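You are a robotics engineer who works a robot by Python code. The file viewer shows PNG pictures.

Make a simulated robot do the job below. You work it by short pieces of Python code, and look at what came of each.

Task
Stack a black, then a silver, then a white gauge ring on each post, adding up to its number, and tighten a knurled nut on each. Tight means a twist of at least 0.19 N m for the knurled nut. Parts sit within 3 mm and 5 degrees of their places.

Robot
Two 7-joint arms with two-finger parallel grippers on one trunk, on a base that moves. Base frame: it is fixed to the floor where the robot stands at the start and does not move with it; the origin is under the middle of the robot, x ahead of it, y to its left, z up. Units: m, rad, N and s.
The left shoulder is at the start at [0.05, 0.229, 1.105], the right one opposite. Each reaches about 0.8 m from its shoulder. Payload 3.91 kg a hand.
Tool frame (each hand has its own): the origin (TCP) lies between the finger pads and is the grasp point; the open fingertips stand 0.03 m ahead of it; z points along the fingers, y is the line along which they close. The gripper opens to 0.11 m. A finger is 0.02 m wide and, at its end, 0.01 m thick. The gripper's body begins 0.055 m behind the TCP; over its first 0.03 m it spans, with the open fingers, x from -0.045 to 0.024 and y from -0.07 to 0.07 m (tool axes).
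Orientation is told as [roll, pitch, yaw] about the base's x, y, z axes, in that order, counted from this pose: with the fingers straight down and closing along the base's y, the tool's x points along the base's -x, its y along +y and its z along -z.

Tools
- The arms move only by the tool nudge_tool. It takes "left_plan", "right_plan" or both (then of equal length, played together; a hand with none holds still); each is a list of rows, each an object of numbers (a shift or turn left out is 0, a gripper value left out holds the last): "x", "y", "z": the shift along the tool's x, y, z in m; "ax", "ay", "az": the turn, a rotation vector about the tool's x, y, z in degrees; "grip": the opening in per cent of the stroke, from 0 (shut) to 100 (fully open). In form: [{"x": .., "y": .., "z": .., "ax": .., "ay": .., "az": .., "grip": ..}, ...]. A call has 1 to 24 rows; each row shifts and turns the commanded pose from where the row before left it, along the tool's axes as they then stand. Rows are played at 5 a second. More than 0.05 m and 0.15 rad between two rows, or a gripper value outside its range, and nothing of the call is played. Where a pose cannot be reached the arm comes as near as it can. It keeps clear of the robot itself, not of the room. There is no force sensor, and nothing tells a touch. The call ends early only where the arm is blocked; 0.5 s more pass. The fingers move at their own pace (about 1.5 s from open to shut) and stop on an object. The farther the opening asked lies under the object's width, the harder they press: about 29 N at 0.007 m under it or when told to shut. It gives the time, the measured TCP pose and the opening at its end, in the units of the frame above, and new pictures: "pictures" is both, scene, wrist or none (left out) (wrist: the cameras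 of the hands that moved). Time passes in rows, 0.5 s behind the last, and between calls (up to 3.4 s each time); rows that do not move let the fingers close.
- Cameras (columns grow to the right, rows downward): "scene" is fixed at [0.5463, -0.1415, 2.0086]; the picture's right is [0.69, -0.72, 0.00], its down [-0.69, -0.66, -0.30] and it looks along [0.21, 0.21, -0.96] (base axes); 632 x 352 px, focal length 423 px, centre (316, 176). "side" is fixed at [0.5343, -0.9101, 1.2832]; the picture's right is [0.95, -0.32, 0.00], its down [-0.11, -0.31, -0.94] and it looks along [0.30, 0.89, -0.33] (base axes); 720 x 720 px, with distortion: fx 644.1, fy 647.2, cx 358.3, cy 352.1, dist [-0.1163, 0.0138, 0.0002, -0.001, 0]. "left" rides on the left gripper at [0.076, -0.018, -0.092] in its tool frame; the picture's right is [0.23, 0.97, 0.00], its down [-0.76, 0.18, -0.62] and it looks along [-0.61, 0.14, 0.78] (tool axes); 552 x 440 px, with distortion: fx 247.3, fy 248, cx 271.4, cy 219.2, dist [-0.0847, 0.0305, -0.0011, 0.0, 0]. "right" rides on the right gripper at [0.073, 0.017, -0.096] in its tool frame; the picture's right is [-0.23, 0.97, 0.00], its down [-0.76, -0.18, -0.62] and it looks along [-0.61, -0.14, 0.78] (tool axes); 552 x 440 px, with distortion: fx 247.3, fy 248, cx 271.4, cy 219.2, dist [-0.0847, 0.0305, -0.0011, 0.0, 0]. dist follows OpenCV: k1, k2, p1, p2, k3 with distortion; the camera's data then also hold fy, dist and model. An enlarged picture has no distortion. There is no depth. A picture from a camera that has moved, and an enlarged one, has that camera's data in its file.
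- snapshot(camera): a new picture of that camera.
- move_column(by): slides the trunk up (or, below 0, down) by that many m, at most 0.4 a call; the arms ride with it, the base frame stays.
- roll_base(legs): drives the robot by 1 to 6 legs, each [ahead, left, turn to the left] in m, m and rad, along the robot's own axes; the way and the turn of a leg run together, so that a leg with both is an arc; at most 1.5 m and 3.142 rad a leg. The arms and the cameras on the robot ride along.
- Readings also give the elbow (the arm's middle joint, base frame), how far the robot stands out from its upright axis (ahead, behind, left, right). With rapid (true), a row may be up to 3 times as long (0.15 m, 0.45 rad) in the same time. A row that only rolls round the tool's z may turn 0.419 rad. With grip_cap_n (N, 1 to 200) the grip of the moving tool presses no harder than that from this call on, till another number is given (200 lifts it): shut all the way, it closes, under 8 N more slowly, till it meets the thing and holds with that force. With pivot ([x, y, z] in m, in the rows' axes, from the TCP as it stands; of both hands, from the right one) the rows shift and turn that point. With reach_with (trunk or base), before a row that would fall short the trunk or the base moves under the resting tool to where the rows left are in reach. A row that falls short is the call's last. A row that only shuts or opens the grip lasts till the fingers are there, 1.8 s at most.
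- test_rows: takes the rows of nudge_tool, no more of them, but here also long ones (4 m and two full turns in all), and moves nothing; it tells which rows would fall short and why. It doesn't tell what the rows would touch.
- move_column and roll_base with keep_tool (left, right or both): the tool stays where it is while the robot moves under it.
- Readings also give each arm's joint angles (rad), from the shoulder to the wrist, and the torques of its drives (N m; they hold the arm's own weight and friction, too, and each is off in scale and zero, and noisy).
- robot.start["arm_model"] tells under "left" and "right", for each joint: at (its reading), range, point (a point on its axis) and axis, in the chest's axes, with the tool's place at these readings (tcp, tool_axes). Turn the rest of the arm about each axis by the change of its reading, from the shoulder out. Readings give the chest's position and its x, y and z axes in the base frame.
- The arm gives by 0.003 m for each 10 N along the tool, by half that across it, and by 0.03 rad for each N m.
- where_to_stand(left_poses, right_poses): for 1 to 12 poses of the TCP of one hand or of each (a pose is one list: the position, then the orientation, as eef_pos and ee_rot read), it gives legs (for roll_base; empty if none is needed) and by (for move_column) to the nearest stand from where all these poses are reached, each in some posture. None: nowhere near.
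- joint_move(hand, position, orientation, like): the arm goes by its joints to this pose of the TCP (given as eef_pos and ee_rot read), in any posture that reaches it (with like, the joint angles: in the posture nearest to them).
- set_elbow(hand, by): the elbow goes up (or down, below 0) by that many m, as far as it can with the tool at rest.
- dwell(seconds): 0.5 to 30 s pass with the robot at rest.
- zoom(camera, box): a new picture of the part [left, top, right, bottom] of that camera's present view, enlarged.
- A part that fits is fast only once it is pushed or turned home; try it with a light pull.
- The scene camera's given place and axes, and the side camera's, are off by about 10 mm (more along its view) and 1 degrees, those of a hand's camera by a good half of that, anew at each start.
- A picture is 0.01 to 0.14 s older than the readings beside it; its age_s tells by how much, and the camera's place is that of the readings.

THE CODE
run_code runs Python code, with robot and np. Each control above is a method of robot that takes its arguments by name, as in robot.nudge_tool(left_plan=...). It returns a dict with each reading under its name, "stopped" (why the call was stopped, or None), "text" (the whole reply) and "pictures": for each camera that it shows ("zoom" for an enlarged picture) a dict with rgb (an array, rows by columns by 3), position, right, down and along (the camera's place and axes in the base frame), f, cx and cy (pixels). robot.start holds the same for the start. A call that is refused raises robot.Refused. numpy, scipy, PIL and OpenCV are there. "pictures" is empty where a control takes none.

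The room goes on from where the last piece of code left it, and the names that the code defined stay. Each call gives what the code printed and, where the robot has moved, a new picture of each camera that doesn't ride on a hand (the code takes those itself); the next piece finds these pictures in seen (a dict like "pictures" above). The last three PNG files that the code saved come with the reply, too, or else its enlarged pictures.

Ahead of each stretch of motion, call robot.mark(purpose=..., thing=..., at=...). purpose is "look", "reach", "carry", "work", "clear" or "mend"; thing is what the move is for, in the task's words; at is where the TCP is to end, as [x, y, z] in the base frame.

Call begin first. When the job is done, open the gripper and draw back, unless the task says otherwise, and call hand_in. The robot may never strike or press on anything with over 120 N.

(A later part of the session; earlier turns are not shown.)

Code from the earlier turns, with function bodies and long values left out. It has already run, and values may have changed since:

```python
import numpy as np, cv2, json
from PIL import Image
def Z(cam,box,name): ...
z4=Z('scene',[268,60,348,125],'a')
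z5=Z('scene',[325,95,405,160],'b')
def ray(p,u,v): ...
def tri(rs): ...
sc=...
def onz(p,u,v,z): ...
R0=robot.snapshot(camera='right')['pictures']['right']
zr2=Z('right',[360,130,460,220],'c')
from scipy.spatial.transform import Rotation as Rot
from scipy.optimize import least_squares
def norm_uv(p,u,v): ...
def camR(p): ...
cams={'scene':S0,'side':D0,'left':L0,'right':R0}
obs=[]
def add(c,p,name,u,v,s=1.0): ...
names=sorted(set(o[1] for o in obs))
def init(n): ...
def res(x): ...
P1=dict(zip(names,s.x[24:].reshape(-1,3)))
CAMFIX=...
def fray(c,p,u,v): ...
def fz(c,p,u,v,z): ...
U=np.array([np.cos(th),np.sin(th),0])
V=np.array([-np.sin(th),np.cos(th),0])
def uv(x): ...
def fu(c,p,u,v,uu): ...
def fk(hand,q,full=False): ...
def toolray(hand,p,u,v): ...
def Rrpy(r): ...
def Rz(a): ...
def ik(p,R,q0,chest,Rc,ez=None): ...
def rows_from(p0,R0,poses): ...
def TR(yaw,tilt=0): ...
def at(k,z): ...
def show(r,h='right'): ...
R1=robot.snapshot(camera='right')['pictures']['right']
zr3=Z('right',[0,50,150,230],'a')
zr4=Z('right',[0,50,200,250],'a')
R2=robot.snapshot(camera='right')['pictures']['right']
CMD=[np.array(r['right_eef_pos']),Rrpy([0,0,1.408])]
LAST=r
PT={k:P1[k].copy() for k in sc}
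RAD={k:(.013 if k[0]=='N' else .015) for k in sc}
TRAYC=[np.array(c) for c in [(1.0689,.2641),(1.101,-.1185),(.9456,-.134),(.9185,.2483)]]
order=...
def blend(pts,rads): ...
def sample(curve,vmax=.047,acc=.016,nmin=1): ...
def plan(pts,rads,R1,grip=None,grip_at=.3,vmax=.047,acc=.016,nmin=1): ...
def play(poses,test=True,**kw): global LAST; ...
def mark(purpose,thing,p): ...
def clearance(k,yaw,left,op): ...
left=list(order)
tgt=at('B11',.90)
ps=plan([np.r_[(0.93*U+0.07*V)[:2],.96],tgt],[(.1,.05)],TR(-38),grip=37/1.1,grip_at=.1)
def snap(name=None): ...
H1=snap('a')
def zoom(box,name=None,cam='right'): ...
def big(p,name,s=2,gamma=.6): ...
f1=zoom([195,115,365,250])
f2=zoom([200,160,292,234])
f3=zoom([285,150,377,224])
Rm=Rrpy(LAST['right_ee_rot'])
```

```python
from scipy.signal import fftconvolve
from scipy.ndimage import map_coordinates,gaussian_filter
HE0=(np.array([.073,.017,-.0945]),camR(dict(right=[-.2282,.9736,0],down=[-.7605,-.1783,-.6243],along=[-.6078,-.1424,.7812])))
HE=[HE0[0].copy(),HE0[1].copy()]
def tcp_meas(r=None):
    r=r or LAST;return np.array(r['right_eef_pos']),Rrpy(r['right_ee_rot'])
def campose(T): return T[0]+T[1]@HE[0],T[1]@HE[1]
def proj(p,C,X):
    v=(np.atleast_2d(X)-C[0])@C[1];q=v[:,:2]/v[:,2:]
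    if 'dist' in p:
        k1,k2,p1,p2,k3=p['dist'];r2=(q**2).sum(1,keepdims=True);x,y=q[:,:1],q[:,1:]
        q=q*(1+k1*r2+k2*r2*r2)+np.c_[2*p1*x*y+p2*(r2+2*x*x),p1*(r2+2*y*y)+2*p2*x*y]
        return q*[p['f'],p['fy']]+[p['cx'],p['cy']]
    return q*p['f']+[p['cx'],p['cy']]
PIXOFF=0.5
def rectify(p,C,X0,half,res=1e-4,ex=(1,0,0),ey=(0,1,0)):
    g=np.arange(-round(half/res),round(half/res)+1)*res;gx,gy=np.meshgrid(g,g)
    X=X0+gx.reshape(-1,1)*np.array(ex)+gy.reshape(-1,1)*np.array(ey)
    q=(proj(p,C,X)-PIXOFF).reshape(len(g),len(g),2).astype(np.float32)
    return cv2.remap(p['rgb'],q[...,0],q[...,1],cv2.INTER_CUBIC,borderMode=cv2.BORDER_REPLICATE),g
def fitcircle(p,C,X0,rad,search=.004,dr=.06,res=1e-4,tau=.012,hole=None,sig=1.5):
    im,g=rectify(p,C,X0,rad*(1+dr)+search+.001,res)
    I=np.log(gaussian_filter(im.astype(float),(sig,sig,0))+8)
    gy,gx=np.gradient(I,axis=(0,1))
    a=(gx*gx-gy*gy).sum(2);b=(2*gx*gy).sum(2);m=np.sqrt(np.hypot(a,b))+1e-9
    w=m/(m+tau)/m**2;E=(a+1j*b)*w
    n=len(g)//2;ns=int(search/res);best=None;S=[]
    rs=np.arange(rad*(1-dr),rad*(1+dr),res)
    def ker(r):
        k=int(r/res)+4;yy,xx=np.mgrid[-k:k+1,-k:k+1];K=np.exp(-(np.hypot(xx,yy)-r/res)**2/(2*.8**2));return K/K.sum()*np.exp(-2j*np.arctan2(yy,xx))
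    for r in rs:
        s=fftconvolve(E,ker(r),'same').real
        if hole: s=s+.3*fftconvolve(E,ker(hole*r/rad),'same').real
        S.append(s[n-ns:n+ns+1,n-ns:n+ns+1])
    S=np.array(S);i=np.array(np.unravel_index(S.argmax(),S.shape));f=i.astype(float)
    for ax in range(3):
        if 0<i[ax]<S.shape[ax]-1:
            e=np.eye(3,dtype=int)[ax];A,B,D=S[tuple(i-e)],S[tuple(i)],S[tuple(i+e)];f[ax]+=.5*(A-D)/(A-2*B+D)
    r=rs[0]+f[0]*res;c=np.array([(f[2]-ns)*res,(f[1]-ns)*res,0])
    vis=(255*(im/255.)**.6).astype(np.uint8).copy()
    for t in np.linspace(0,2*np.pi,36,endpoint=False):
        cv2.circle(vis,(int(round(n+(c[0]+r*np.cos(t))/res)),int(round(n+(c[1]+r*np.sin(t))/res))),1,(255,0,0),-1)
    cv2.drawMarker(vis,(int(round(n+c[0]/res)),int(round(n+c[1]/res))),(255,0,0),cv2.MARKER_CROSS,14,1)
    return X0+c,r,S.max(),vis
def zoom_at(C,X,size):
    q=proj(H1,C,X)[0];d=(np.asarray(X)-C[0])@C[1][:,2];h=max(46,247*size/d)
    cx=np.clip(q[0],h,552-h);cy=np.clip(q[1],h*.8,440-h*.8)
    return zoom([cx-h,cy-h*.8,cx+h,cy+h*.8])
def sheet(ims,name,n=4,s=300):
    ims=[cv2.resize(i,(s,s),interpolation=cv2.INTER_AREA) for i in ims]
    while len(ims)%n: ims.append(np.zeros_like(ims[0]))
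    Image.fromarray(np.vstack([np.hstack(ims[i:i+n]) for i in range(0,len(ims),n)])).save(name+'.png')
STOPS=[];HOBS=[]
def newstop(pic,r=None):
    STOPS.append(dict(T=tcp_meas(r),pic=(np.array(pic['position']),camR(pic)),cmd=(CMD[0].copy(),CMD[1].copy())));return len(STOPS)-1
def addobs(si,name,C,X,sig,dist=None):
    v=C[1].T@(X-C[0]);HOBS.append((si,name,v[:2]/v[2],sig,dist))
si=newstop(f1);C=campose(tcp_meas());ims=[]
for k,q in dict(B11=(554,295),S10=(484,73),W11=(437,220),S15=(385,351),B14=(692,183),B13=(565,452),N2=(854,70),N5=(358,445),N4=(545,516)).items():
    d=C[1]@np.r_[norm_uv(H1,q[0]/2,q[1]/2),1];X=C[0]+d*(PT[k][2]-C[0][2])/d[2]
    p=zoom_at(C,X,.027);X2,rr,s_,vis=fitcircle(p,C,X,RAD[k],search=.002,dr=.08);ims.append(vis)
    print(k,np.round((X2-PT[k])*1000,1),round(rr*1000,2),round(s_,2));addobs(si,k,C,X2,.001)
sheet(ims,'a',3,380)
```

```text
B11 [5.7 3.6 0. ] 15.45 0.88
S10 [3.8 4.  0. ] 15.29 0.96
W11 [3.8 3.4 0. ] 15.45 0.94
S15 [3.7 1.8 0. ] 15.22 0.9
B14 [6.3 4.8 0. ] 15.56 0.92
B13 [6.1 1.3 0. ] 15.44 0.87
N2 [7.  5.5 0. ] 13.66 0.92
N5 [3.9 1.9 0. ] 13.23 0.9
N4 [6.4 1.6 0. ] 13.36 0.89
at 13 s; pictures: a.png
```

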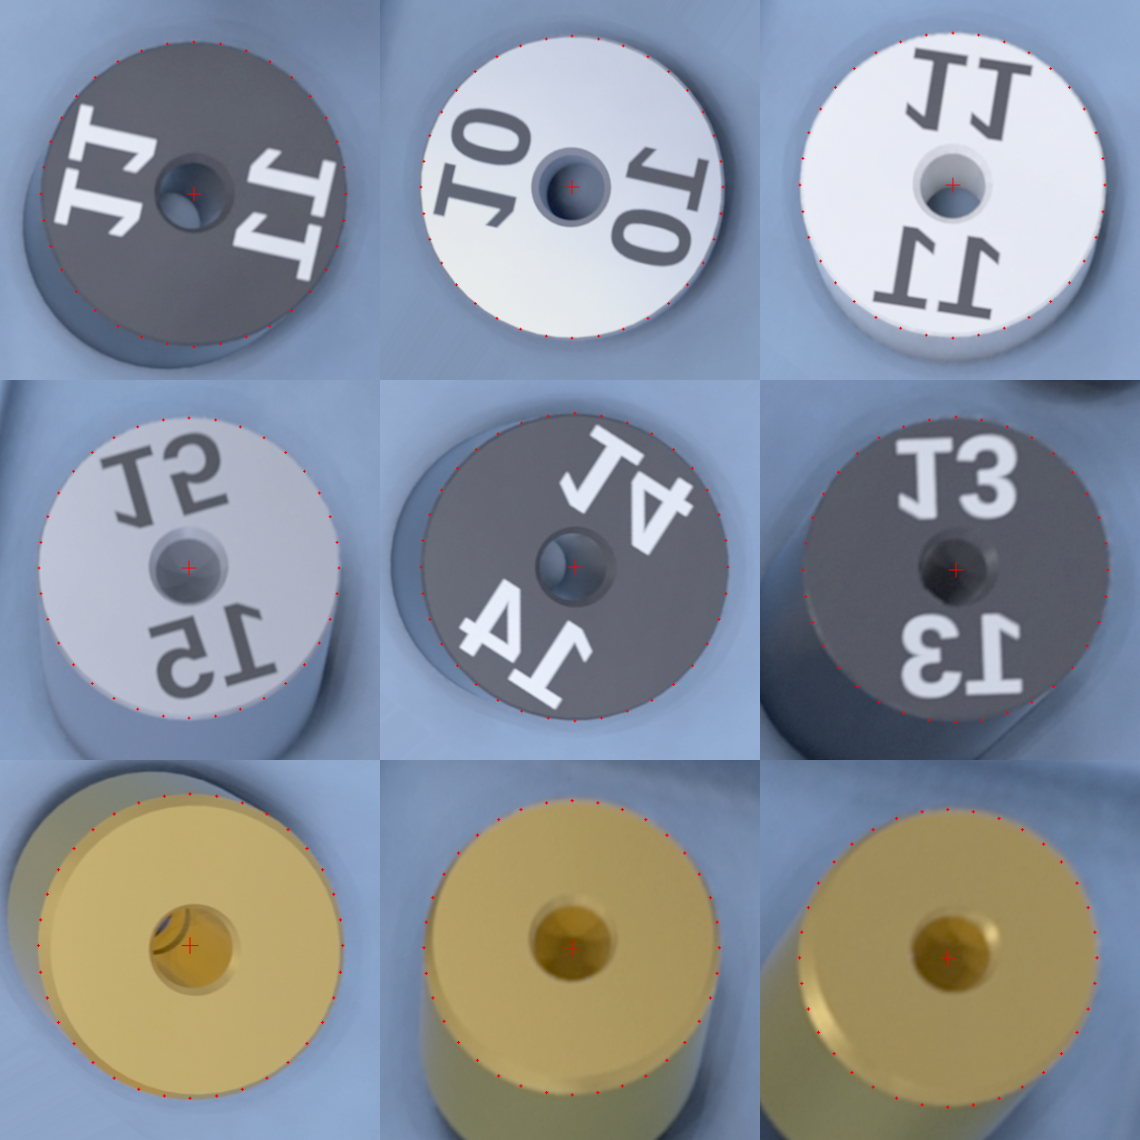

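```python
zs=zoom([340,305,460,425],'a','side')
# refine the scene observations by circle fits
obs2=[o for o in obs if o[0] in('side','left') or (o[0]=='scene' and o[1] not in sc)]
Cs=CAMFIX['scene'];ims=[]
for k in sc:
    p=z4 if (proj(z4,Cs,PT[k])[0]<[600,320]).all() else z5
    X2,rr,s_,vis=fitcircle(p,Cs,PT[k],RAD[k],search=.0015,dr=.06,sig=3,hole=.0036);ims.append(vis)
    v=Cs[1].T@(X2-Cs[0]);obs2.append(('scene',k,v[:2]/v[2],.0002));print(k,np.round((X2-PT[k])*1000,1),round(rr*1000,1),end='; ')
sheet(ims,'b',5,200)
# earlier stops of the right hand
ST0=len(STOPS)
for T,pic in [((np.array([.4148,.0416,1.0834]),Rrpy([-.001,-.003,-.001])),R0),((np.array([.1966,.4616,1.083]),Rrpy([-.001,-.002,1.408])),R1),((np.array([.2733,.4707,1.0833]),Rrpy([-.001,-.002,1.408])),R2)]:
    STOPS.append(dict(T=T,pic=(np.array(pic['position']),camR(pic)),cmd=None))
for c,n,q,s_ in obs:
    if c=='right': HOBS.append((ST0,n,q,s_,None))
for n,q in dict(Bs4=(110,152),Bs3=(216,238),T3=(139,281),Bs2=(307,311),T2=(254,357),Bs1=(385,372),T1=(352,413)).items(): HOBS.append((ST0+1,n,norm_uv(zr3,*q),1.5/zr3['f'],None))
for n,q in dict(T4=(72,93),Bs4=(167,72),Bs3=(266,160),T3=(203,194),Bs2=(348,234),T2=(307,274),Bs1=(415,297),T1=(393,332)).items(): HOBS.append((ST0+2,n,norm_uv(zr4,*q),1.5/zr4['f'],None))
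for n,q in dict(m1=(163/2,80/2)).items(): HOBS.append((ST0+1,n,norm_uv(R1,*q),1/247,None))
for n,q in dict(rb=(20/2,383/2)).items(): HOBS.append((ST0+2,n,norm_uv(R2,*q),1/247,None))
FOBS=[(1,-1,.0367,norm_uv(f2,505/2,222/2),.0015),(-1,-1,.0367,norm_uv(f2,617/2,550/2),.002),(1,1,.0367,norm_uv(f3,301/2,183/2),.0015),
      (1,1,.110,norm_uv(zr2,118,109),.002),(-1,1,.110,norm_uv(zr2,111,263),.003),(1,-1,.110,norm_uv(R0,365/2,381/2),.004),(-1,-1,.110,norm_uv(R0,391/2,432/2),.004)]
for sx,sy,w,q,s_ in FOBS:
    X=np.array([sx*.01,sy*w/2,.03]);v=HE[1].T@(X-HE[0]);print(np.round((q-v[:2]/v[2])*v[2]*1000,1))
```

```text
S20 [-0.5 -0.6  0. ] 15.0; N1 [-0.  -0.6  0. ] 13.1; N2 [-0.1 -0.6  0. ] 13.1; N3 [0.2 0.  0. ] 13.1; W20 [-0.3 -0.4  0. ] 15.2; W10 [ 0.2 -0.4  0. ] 15.2; W16 [-0.1 -0.5  0. ] 15.2; B16 [ 0.6 -0.1  0. ] 15.1; S30 [-0.7 -0.4  0. ] 15.1; B14 [0.3 0.2 0. ] 15.0; S10 [-0.6 -0.5  0. ] 15.1; W11 [-0.6 -0.1  0. ] 15.2; B11 [0.1 0.5 0. ] 15.0; B10 [-0.6 -1.1  0. ] 15.0; S25 [-0.9 -1.5  0. ] 14.9; B13 [-0.1 -0.7  0. ] 15.2; N4 [0.1 0.2 0. ] 13.1; W17 [-0.1  0.3  0. ] 15.2; S15 [-0.5 -0.8  0. ] 15.1; N5 [-0.1 -0.3  0. ] 13.2; [3.2 0.2]
[3.  0.1]
[5.8 0. ]
[ 6.6 -0.2]
[ 6.6 -0. ]
[ 2.7 -0.1]
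[ 2.3 -0.3]
at 13 s; pictures: a.png, b.png
```

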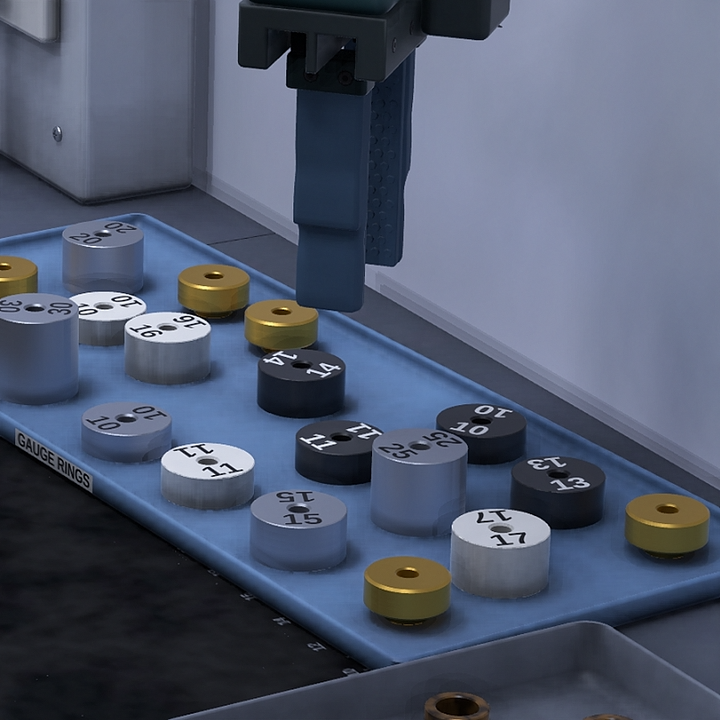

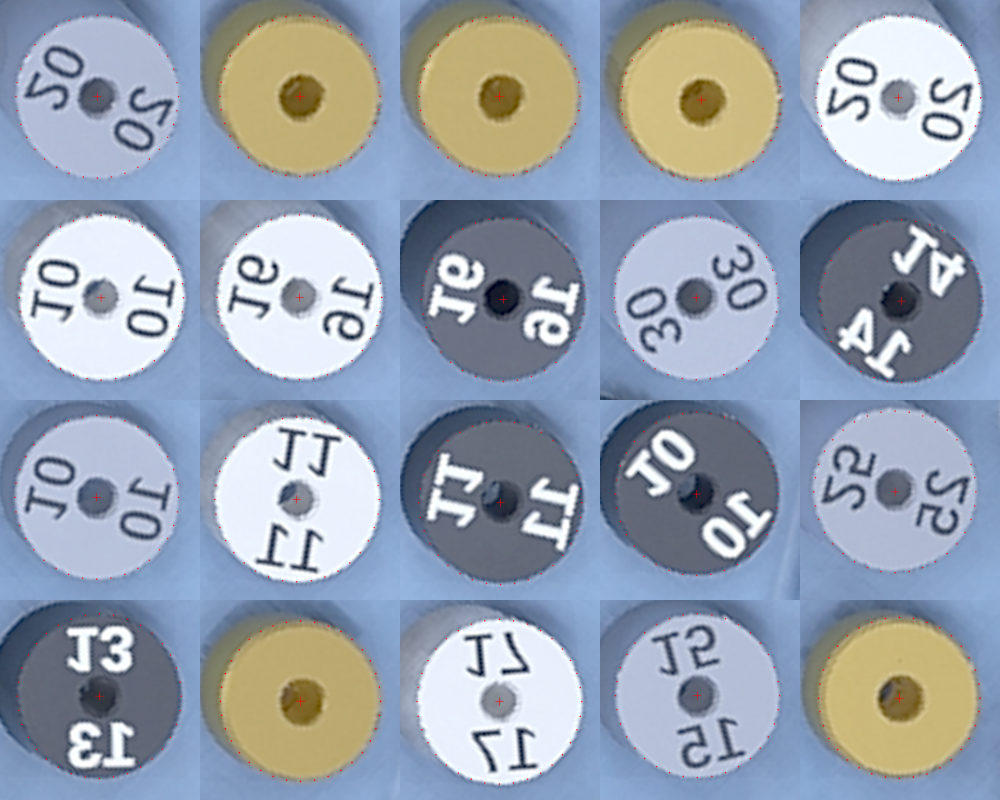

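```python
TOBS=[('side',0,np.array([0,-.0255,.03]),norm_uv(zs,329,310),3/zs['f']),('side',0,np.array([-.01,.0195,.03]),norm_uv(zs,402,264),3/zs['f'])]
GOBS=[]  # held parts: (normalised uv of top centre, depth, sigma)
NUMS=[32,41,51,55,59]
BAX={}
def rv(w): return Rot.from_rotvec(w).as_matrix()
def run_ba(verbose=True):
    global PT,ZF,ZB,POST,TS
    from scipy.sparse import lil_matrix
    others=[n for n in names if n not in sc and n[0] not in 'TB']
    blocks={'he':np.zeros(6),'pad':np.zeros(3),'zf':np.array([.80]),'zb':np.array([.813]),'hn':np.array([.013]),'ht':np.array([.012]),'picoff':np.zeros(6)}
    for c in ('scene','side','left'): blocks[c]=np.zeros(6)
    for k in sc: blocks[k]=P1[k][:2].copy()
    for i in range(5): blocks['P%d'%i]=P1['T%d'%i][:2].copy()
    for n in others: blocks[n]=P1[n].copy()
    for i in range(len(STOPS)): blocks['s%d'%i]=np.zeros(6)
    for k in blocks:
        if k in BAX: blocks[k]=BAX[k]
    keys=list(blocks);off=np.cumsum([0]+[len(blocks[k]) for k in keys])
    def un(x): return {k:x[off[i]:off[i+1]] for i,k in enumerate(keys)}
    def point(b,n):
        if n in sc: return np.r_[b[n],b['zf'][0]+(b['hn'][0] if n[0]=='N' else int(n[1:])/1000)]
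        if n[0]=='T': return np.r_[b['P'+n[1]],b['zb'][0]+NUMS[int(n[1])]/1000+b['ht'][0]]
        if n[:2]=='Bs': return np.r_[b['P'+n[2]],b['zb'][0]]
        if n[0]=='R': return np.r_[b['P'+n[1]],b['zb'][0]+int(n[3:])/1000]
        return b[n]
    def res(x):
        b=un(x);r=[];he=(HE0[0]+b['he'][:3],rv(b['he'][3:])@HE0[1])
        r+=[b['he'][:3]/.004,b['he'][3:]/.008,b['pad']/[.0004,.001,.0004],b['picoff']/([.002]*3+[.003]*3)]
        Cf={}
        for c in ('scene','side','left'):
            k=.5 if c=='left' else 1;Cf[c]=(cams[c]['position']+b[c][:3],rv(b[c][3:])@camR(cams[c]));r+=[b[c][:3]/(.008*k),b[c][3:]/(.013*k)]
        Ts=[]
        for i,S in enumerate(STOPS):
            d=b['s%d'%i];T=(S['T'][0]+d[:3],rv(d[3:])@S['T'][1]);Ts.append(T)
            r+=[d[:3]/.0007,d[3:]/.0017]
            r+=[(T[0]+T[1]@(HE0[0]+b['picoff'][:3])-S['pic'][0])/.0008,Rot.from_matrix(T[1]@rv(b['picoff'][3:])@HE0[1]@S['pic'][1].T).as_rotvec()/.002]
        pts={}
        def P(n):
            if n not in pts: pts[n]=point(b,n)
            return pts[n]
        for c,n,q,s in obs2:
            v=Cf[c][1].T@(P(n)-Cf[c][0]);r.append((v[:2]/v[2]-q)/s)
        for si,n,q,s,dist in HOBS:
            T=Ts[si];v=he[1].T@(T[1].T@(P(n)-T[0])-he[0]);r.append((v[:2]/v[2]-q)/s)
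            if dist: r.append([(v[2]-dist)/(.004*dist)])
        for sx,sy,w,q,s in FOBS:
            X=np.array([sx*(.01+b['pad'][0]),sy*(w/2+b['pad'][1]),.03+b['pad'][2]]);v=he[1].T@(X-he[0]);r.append((v[:2]/v[2]-q)/s)
        for c,si,X,q,s in TOBS:
            v=Cf[c][1].T@(Ts[si][0]+Ts[si][1]@X-Cf[c][0]);r.append((v[:2]/v[2]-q)/s)
        for vc in GOBS: r.append([(he[0]+he[1]@vc)[1]/.0003])
        r.append([(b['m1'][2]-b['m2'][2])/.001,(b['m1'][2]-b['c1'][2])/.002,(b['m1'][2]-b['zf'][0]+.003)/.002])
        res.out=(he,Ts,Cf)
        return np.concatenate(r)
    s=least_squares(res,np.concatenate([blocks[k] for k in keys]),loss='soft_l1',x_scale=.001,max_nfev=30)
    res(s.x);he,Ts,Cf=res.out;b=un(s.x);BAX.update(b);HE[0],HE[1]=he;TS=Ts;CAMFIX.update(Cf)
    PT={k:point(b,k) for k in sc};ZF=b['zf'][0];ZB=b['zb'][0];POST=[point(b,'T%d'%i) for i in range(5)]
    sd_=un(np.sqrt(np.diag(np.linalg.inv(s.jac.T@s.jac))))
    if verbose:
        print('cost',round(s.cost,1),'n',len(s.fun),len(s.x))
        for k in ('he','pad','picoff','zf','zb','hn','ht','P0','P4'): print(k,np.round(b[k]*1000,1),'+-',np.round(sd_[k]*1000,1))
    return b,sd_
b,sd_=run_ba()
print(PT['B11'],sd_['B11'],b['s0'],b['m1'])
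print('B11 in tool',TS[0][1].T@(PT['B11']-TS[0][0]))
```

```text
cost 36.0 n 336 132
he [-0.3 -3.3  1.6 11.8  2.9 -4.3] +- [0.5 0.3 0.7 1.8 2.4 1.8]
pad [-0.2  1.1 -0.1] +- [0.2 0.2 0.4]
picoff [-0.3 -0.2  0.1 -1.   1.8 -1.1] +- [0.5 0.6 0.6 1.3 1.2 1.3]
zf [804.4] +- [0.9]
zb [817.] +- [1.2]
hn [13.2] +- [0.3]
ht [10.8] +- [0.4]
P0 [473.3 592.3] +- [1.1 1.5]
P4 [531.9 343.6] +- [0.9 0.8]
[0.9988 0.1722 0.8154] [0.0007 0.0007] [-0.0002 -0.0004  0.0002  0.0001  0.0003  0.0003] [0.407  0.3056 0.7988]
B11 in tool [ 0.0014 -0.      0.0838]
at 13 s; pictures: none, as the robot has not moved
```

```python
def down_to(p1,grip=None,nmin=3,vmax=.025,acc=.012,lead=.5):
    # sideways correction in the first part, then straight down
    p0=CMD[0];P=sample(np.array([p0,p1]),vmax,acc,nmin);out=[]
    for p in P:
        f=(p[2]-p0[2])/(p1[2]-p0[2]);g=min(1,f/lead);q=p0+(p1-p0)*g;q[2]=p[2];out.append((q,CMD[1].copy(),grip))
    return out
T=TS[0];goal=np.r_[PT['B11'][:2],ZF+.0025+.03]
p1=CMD[0]+goal-T[0]
mark('reach','black gauge ring 11',goal)
ps=down_to(p1);ps.append((p1,CMD[1].copy(),24/1.1))
r=play(ps)
g1=zoom([205,130,355,250]);big(g1,'a');H=snap('b')
```

```text
t 15.5 n 6 pos [0.997  0.1713 0.8371] err mm [ 0.1 -0.7 -0.6] rot err [ 1.2  1.6 -0.8] w 0.0292
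   q [1.784, 1.775, -1.995, 1.159, -1.524, 1.358, -1.681] tau [2.45, -4.83, 5.67, 0.01, -0.08, -0.14, 0.27] elb [0.7768, -0.0236, 1.0889] chest z 1.1061
at 16 s; pictures: scene, side, a.png, b.png
```

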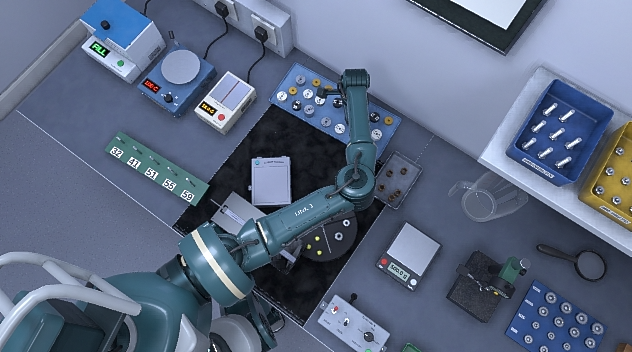

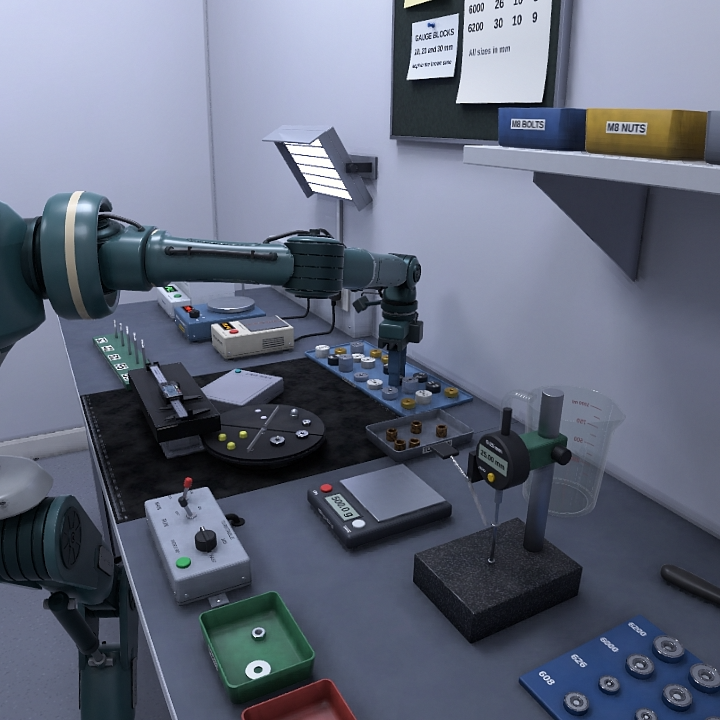

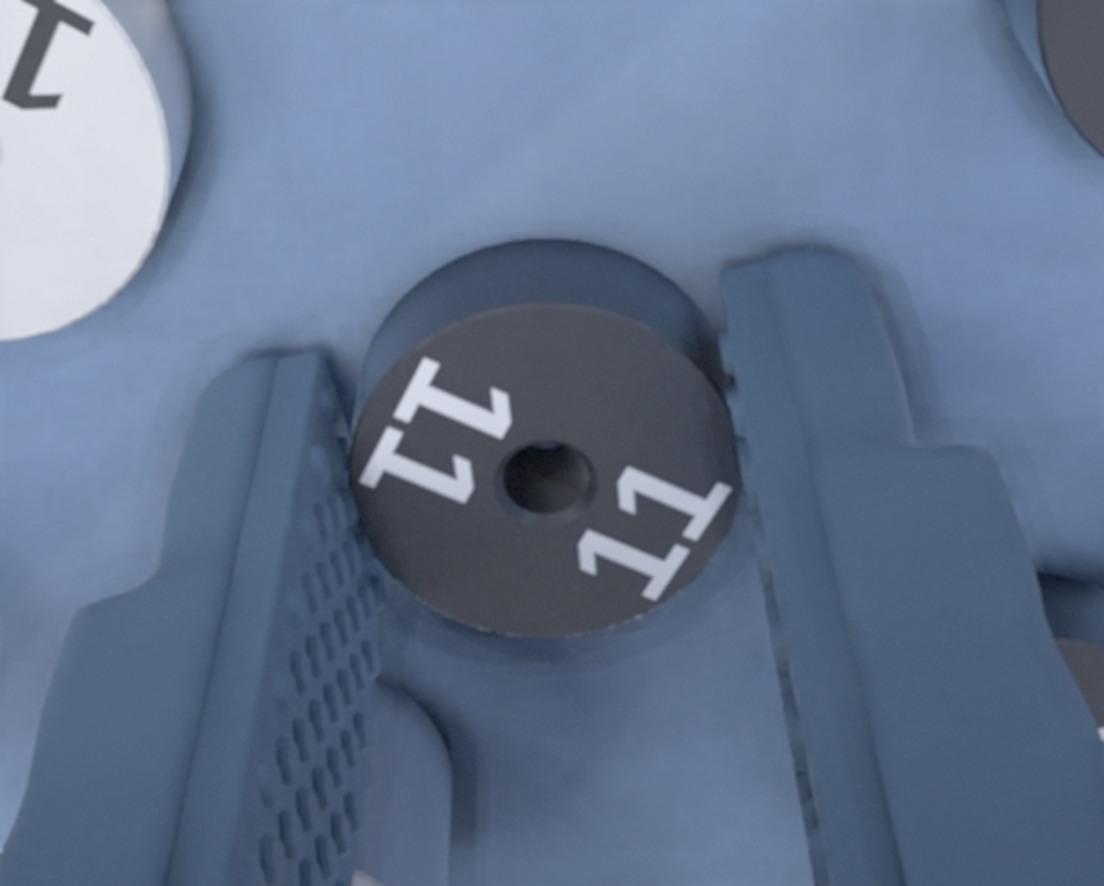

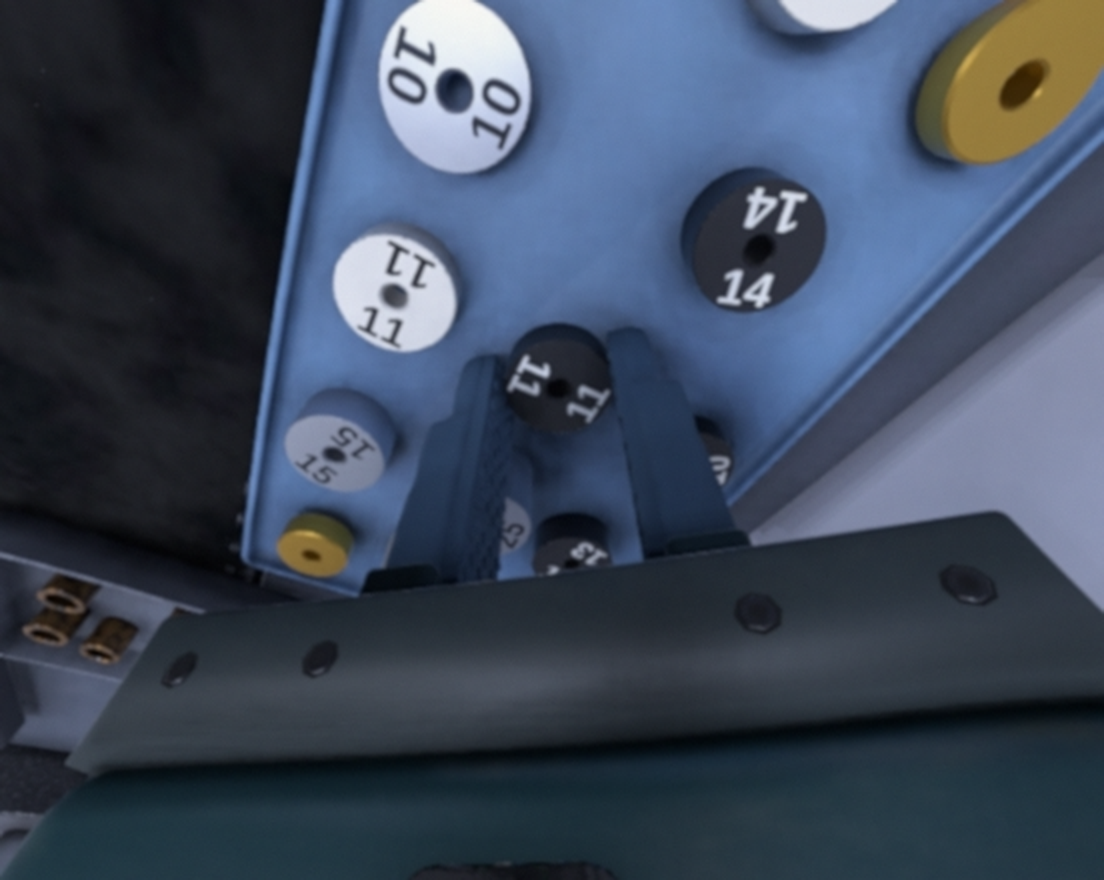

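```python
def held(h,rad,ztop=None):
    X=np.array([0,0,.0325-h if ztop is None else ztop]);Cc=(HE[0],HE[1]);p=zoom_at(Cc,X,.024)
    X2,rr,s_,vis=fitcircle(p,Cc,X,rad,search=.004,dr=.04,hole=.0039)
    Xd=HE[0]+(X2-HE[0])*rad/rr
    print('held: at assumed z',np.round(X2*1000,2),'r',round(rr*1000,2),'by size',np.round(Xd*1000,2),'score',round(s_,2))
    return X2,Xd,vis,p
def observe(keys,si,T=None):
    C=campose(T or STOPS[si]['T']);ims=[]
    for k in keys:
        q=proj(H1,C,PT[k])[0]
        if not(25<q[0]<527 and 25<q[1]<270): continue
        p=zoom_at(C,PT[k],.027);X2,rr,s_,vis=fitcircle(p,C,PT[k],RAD[k],search=.003,dr=.04)
        print(k,np.round((X2-PT[k])*1000,1)[:2],round(rr*1000,2),round(s_,2),end=' | ')
        if s_>.75: addobs(si,k,C,X2,.001 if k[0]!='N' else .002);ims.append(vis)
    print();return ims
X2,Xd,vis,p=held(.011,.015)
si=newstop(p);ims=observe(['S10','W11','S15','B14','N2','N5'],si)
GOBS.append(HE[1].T@(Xd-HE[0]))
HOBS.append((si,'B11',(HE[1].T@(Xd-HE[0]))[:2]/(HE[1].T@(Xd-HE[0]))[2],.004,None))
b,sd_=run_ba()
YP=15
def carry(i,hold_below=.0325,gap=.038,yaw=None):
    p0=CMD[0].copy();tgt=POST[i].copy();tgt[2]+=gap+hold_below
    zc=max(.955,tgt[2]+.005);d=tgt-p0;d[2]=0;d/=np.linalg.norm(d)
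    a=p0.copy();a[2]=zc-.02;m=tgt-d*.09;m[2]=zc+.005
    return plan([a,m,tgt],[(.065,.12),(.08,.06)],TR(YP if yaw is None else yaw)),tgt
ps,tgt=carry(0);print(np.array([uv(p[0]) for p in ps]))
mark('carry','black gauge ring 11',[*POST[0][:2],ZB+.0325])
r=play(ps);H=snap('a');g2=zoom([215,115,345,235]);big(g2,'b')
```

```text
held: at assumed z [-0.57 -0.11 21.5 ] r 14.78 by size [-1.65 -0.31 23.2 ] score 0.94
S10 [-1.3 -0.6] 14.84 0.87 | W11 [-1.3 -0.6] 15.02 0.94 | S15 [-1.4 -0.4] 14.92 0.86 | B14 [-1.3 -0.6] 15.0 0.91 | N2 [-1.1 -0.6] 12.97 0.74 | 
cost 39.4 n 359 138
he [-0.4 -3.2  1.5 12.   3.6 -4.3] +- [0.5 0.3 0.7 1.8 2.3 1.7]
pad [-0.2  1.1 -0.1] +- [0.2 0.2 0.4]
picoff [-0.2  0.1  0.1 -0.7  1.5 -1.1] +- [0.5 0.6 0.5 1.2 1.1 1.1]
zf [804.5] +- [0.8]
zb [817.2] +- [1.2]
hn [13.2] +- [0.3]
ht [10.7] +- [0.4]
P0 [473.2 592. ] +- [1.1 1.5]
P4 [531.7 343.4] +- [0.9 0.8]
[[1.0116 0.0148 0.8485]
 [1.0114 0.0149 0.8748]
 [0.9995 0.028  0.9113]
 [0.9725 0.0577 0.9314]
 [0.9425 0.0906 0.939 ]
 [0.912  0.1241 0.9414]
 [0.8815 0.1576 0.9433]
 [0.851  0.191  0.9453]
 [0.8205 0.2245 0.9472]
 [0.7901 0.258  0.9491]
 [0.7596 0.2914 0.9511]
 [0.7291 0.3249 0.953 ]
 [0.6986 0.3584 0.955 ]
 [0.6681 0.3919 0.9569]
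 [0.6376 0.4253 0.9562]
 [0.6074 0.4586 0.9508]
 [0.5812 0.4873 0.941 ]
 [0.5654 0.5046 0.9333]
 [0.5595 0.5111 0.9304]]
t 19.7 n 19 pos [0.4735 0.5925 0.9294] err mm [ 0.3  0.5 -1. ] rot err [-1.4 -2.4  0.2] w 0.0292
   q [1.658, 0.41, -1.67, 1.204, -1.475, 1.541, -1.204] tau [16.47, -0.98, 6.0, 0.19, -0.14, -0.24, 0.31] elb [0.6339, 0.3391, 1.1271] chest z 1.1046
at 20 s; pictures: scene, side, a.png, b.png
```

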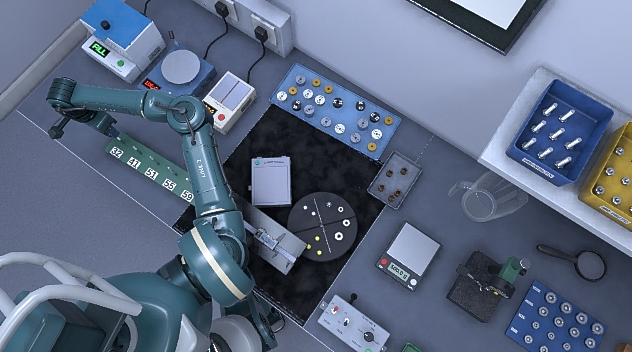

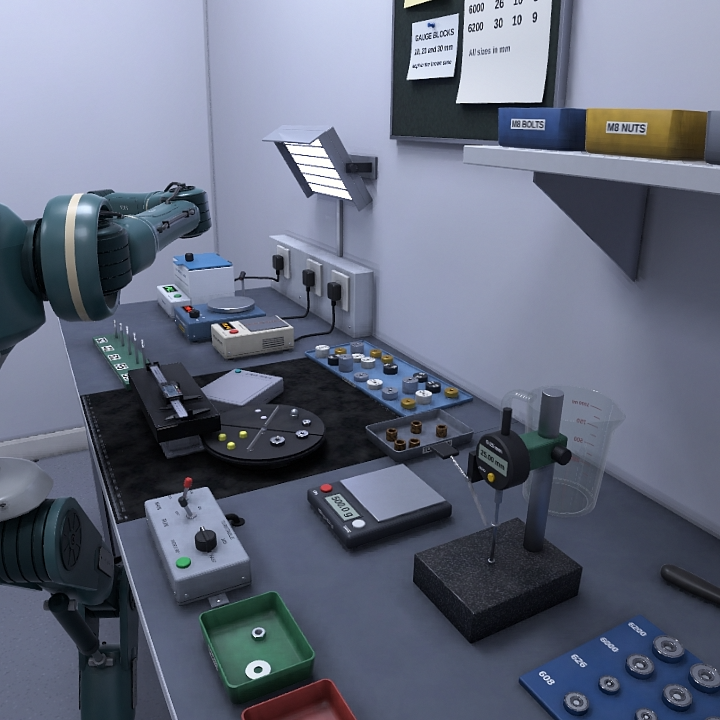

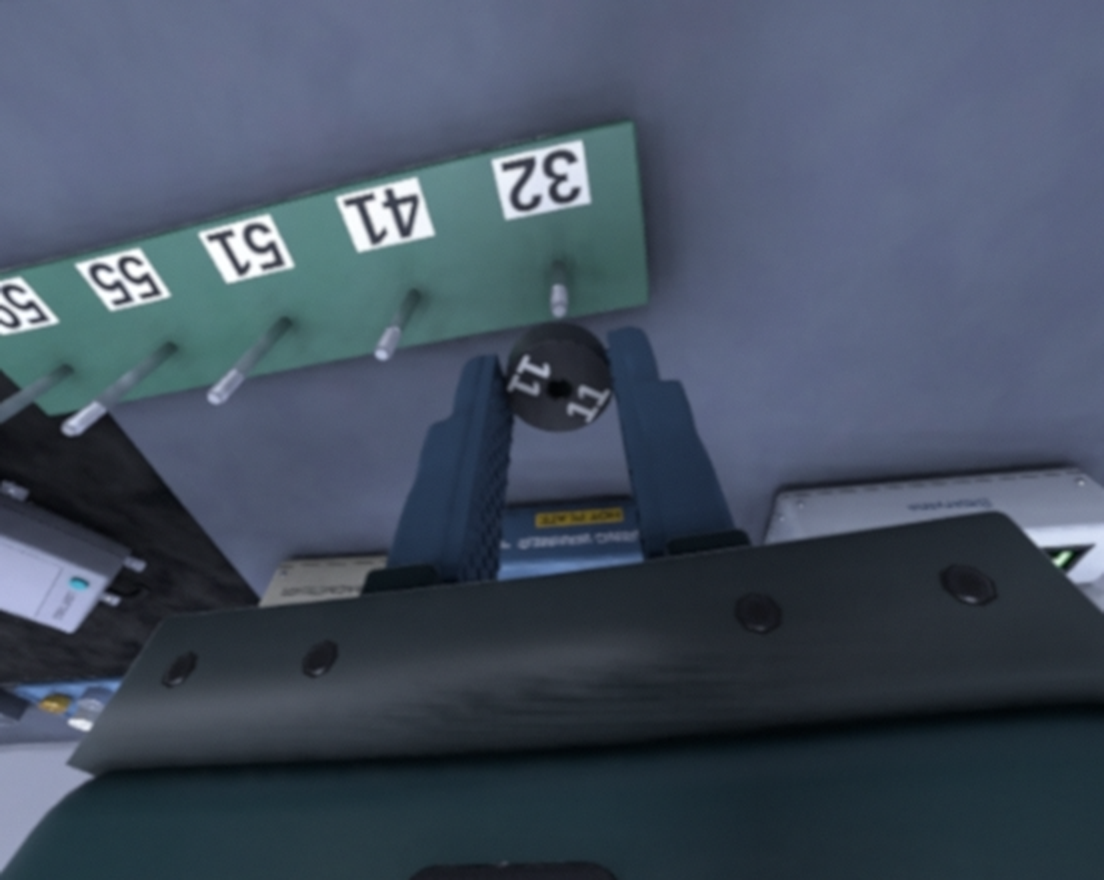

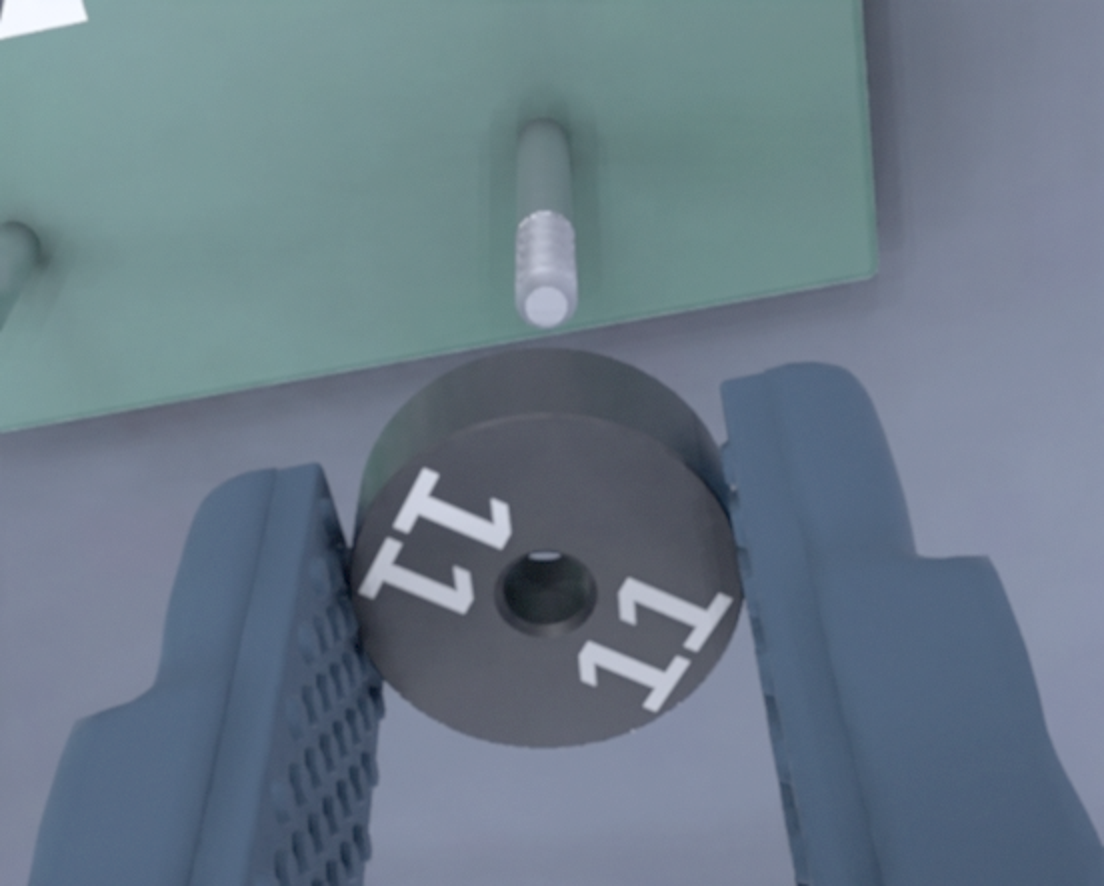

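```python
print('B11 top in tool at grasp',TS[4][1].T@(PT['B11']-TS[4][0]), len(STOPS))
def see_posts(si,idx):
    C=campose(STOPS[si]['T']);ims=[]
    for i in idx:
        q=proj(H1,C,POST[i])[0]
        if not(12<q[0]<540 and 12<q[1]<260): continue
        p=zoom_at(C,POST[i],.01);X2,rr,s_,vis=fitcircle(p,C,POST[i],.002,search=.004,dr=.1,res=5e-5,sig=2,tau=.006)
        print('T%d'%i,np.round((X2-POST[i])*1000,1)[:2],round(rr*1000,2),round(s_,2),end=' | ');ims.append(vis)
        if s_>.6: addobs(si,'T%d'%i,C,X2,.001)
    print();return ims
si=newstop(g2);ims=see_posts(si,range(5))
X2,Xd,vis,p=held(.011,.015);ims.append(vis);sheet(ims,'a',3,380)
pb=zoom([10,130,230,230]);big(pb,'b')
```

```text
B11 top in tool at grasp [-0.0002  0.0005  0.0218] 5
T0 [-0.6  1.2] 2.0 0.93 | T1 [-0.6  0.6] 2.01 0.95 | T2 [-0.5  0.7] 1.99 0.93 | T3 [-0.5  1.2] 1.99 0.92 | 
held: at assumed z [-0.32 -0.01 21.5 ] r 14.91 by size [-0.75 -0.09 22.18] score 0.95
at 20 s; pictures: a.png, b.png
```

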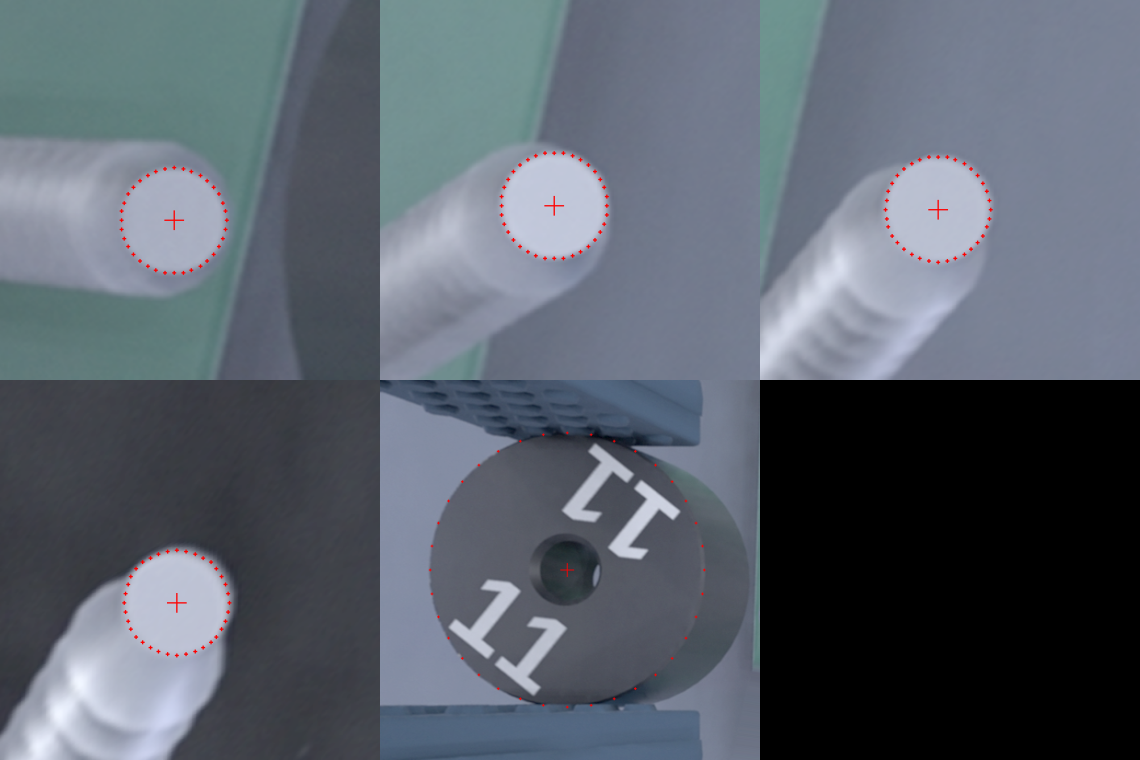

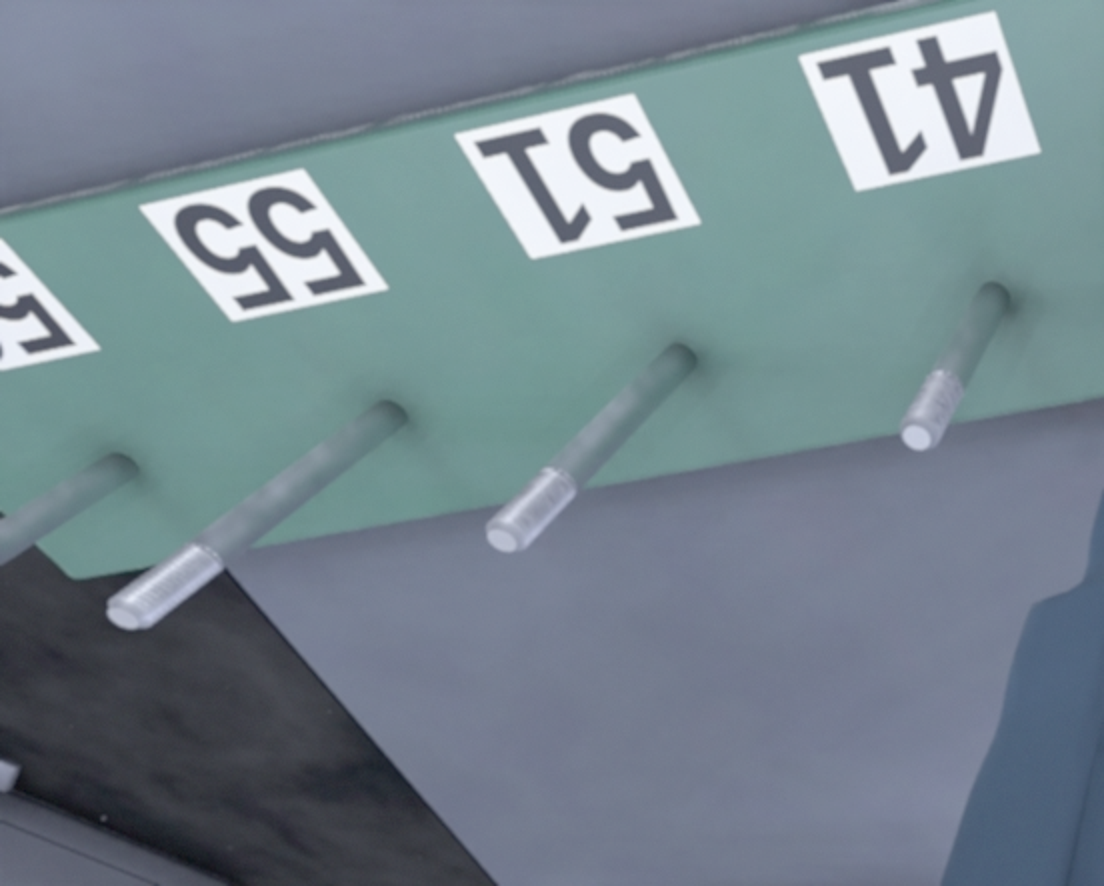

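```python
HOBS.append((si,'Bs0',norm_uv(g2,543/2,144/2),.002,None))
for n,q in dict(Bs1=(992,301),Bs2=(677,361),Bs3=(387,417),Bs4=(116,468)).items(): HOBS.append((si,n,norm_uv(pb,q[0]/2,q[1]/2),.003,None))
b,sd_=run_ba()
X2,Xd,vis,p=held(.011,.015,.0217)
T=TS[si];print('tip in tool',T[1].T@(POST[0]-T[0]),'base',T[1].T@(np.r_[POST[0][:2],ZB]-T[0]),'tilt',T[1][:,2])
print([np.linalg.norm((POST[i+1]-POST[i])[:2]) for i in range(4)])
for i,S in enumerate(STOPS):
    if S['cmd'] is not None: print(i,np.round((TS[i][0]-S['cmd'][0])*1000,1),np.round(Rot.from_matrix(TS[i][1]@S['cmd'][1].T).as_rotvec()*1000,1))
```

```text
cost 41.2 n 389 144
he [-0.3 -3.3  1.5 11.8  3.3 -4.5] +- [0.5 0.3 0.6 1.5 2.  1.5]
pad [-0.2  1.1 -0.1] +- [0.2 0.2 0.4]
picoff [-0.1 -0.   0.  -0.8  1.6 -0.8] +- [0.5 0.5 0.5 1.1 1.  1.1]
zf [804.4] +- [0.8]
zb [816.9] +- [1.]
hn [13.1] +- [0.3]
ht [10.7] +- [0.3]
P0 [472.9 592.9] +- [0.6 0.6]
P4 [531.6 343.6] +- [0.6 0.6]
held: at assumed z [-0.43 -0.01 21.7 ] r 14.93 by size [-0.79 -0.08 22.25] score 0.94
tip in tool [0.0007 0.001  0.07  ] base [0.0008 0.0011 0.1127] tilt [ 0.0026 -0.0014 -1.    ]
[np.float64(0.0642459501333147), np.float64(0.0640606044457006), np.float64(0.06401555290820125), np.float64(0.0638290283890612)]
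0 [ 1.2  0.1 -0.9] [ 1.5  2.2 -0.5]
4 [ 0.8 -0.  -0.5] [ 0.3  1.4 -0.6]
5 [ 0.5  0.3 -0.8] [-1.4 -2.6 -0.6]
at 20 s; pictures: 195_zoom.png
```

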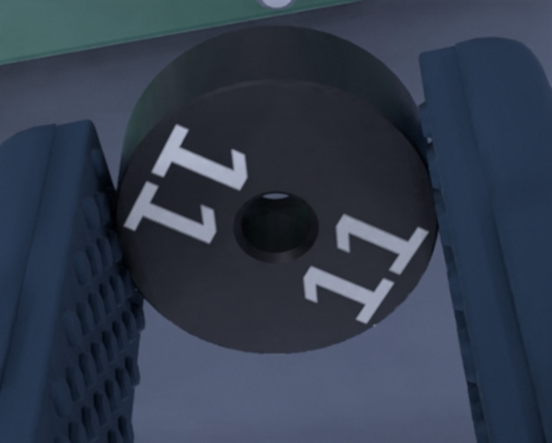

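```python
def goal_on_post(i,T,ring_xy,hold_below):
    # commanded pose that puts the held part's lower face on the post's tip
    Rt=T[1];w=Rt@np.r_[ring_xy,hold_below]
    return CMD[0]+(POST[i]-w)-T[0]
gt=goal_on_post(0,T,X2[:2],.0327);print(gt-CMD[0])
def zrows(g,zs,grip=None): return [(g+[0,0,z],CMD[1].copy(),grip) for z in zs]
ps=zrows(gt,[.027,.012,.004,.001,-.002,-.006])
r=play(ps);g3=zoom([215,125,345,235]);big(g3,'a')
X2,Xd,vis,p=held(.011,.015,.0217)
```

```text
[-0.0013  0.0006 -0.0373]
t 21.4 n 6 pos [0.4714 0.5922 0.8852] err mm [-0.5 -0.4 -1.9] rot err [-1.4 -2.4  0.2] w 0.0292
   q [1.593, 0.401, -1.716, 1.197, -1.503, 1.454, -1.201] tau [15.62, -0.86, 5.83, 0.21, -0.18, -0.24, 0.34] elb [0.6317, 0.3395, 1.1138] chest z 1.1067
held: at assumed z [-0.47 -0.03 21.7 ] r 15.0 by size [-0.46 -0.03 21.69] score 0.94
at 21 s; pictures: scene, side, a.png
```

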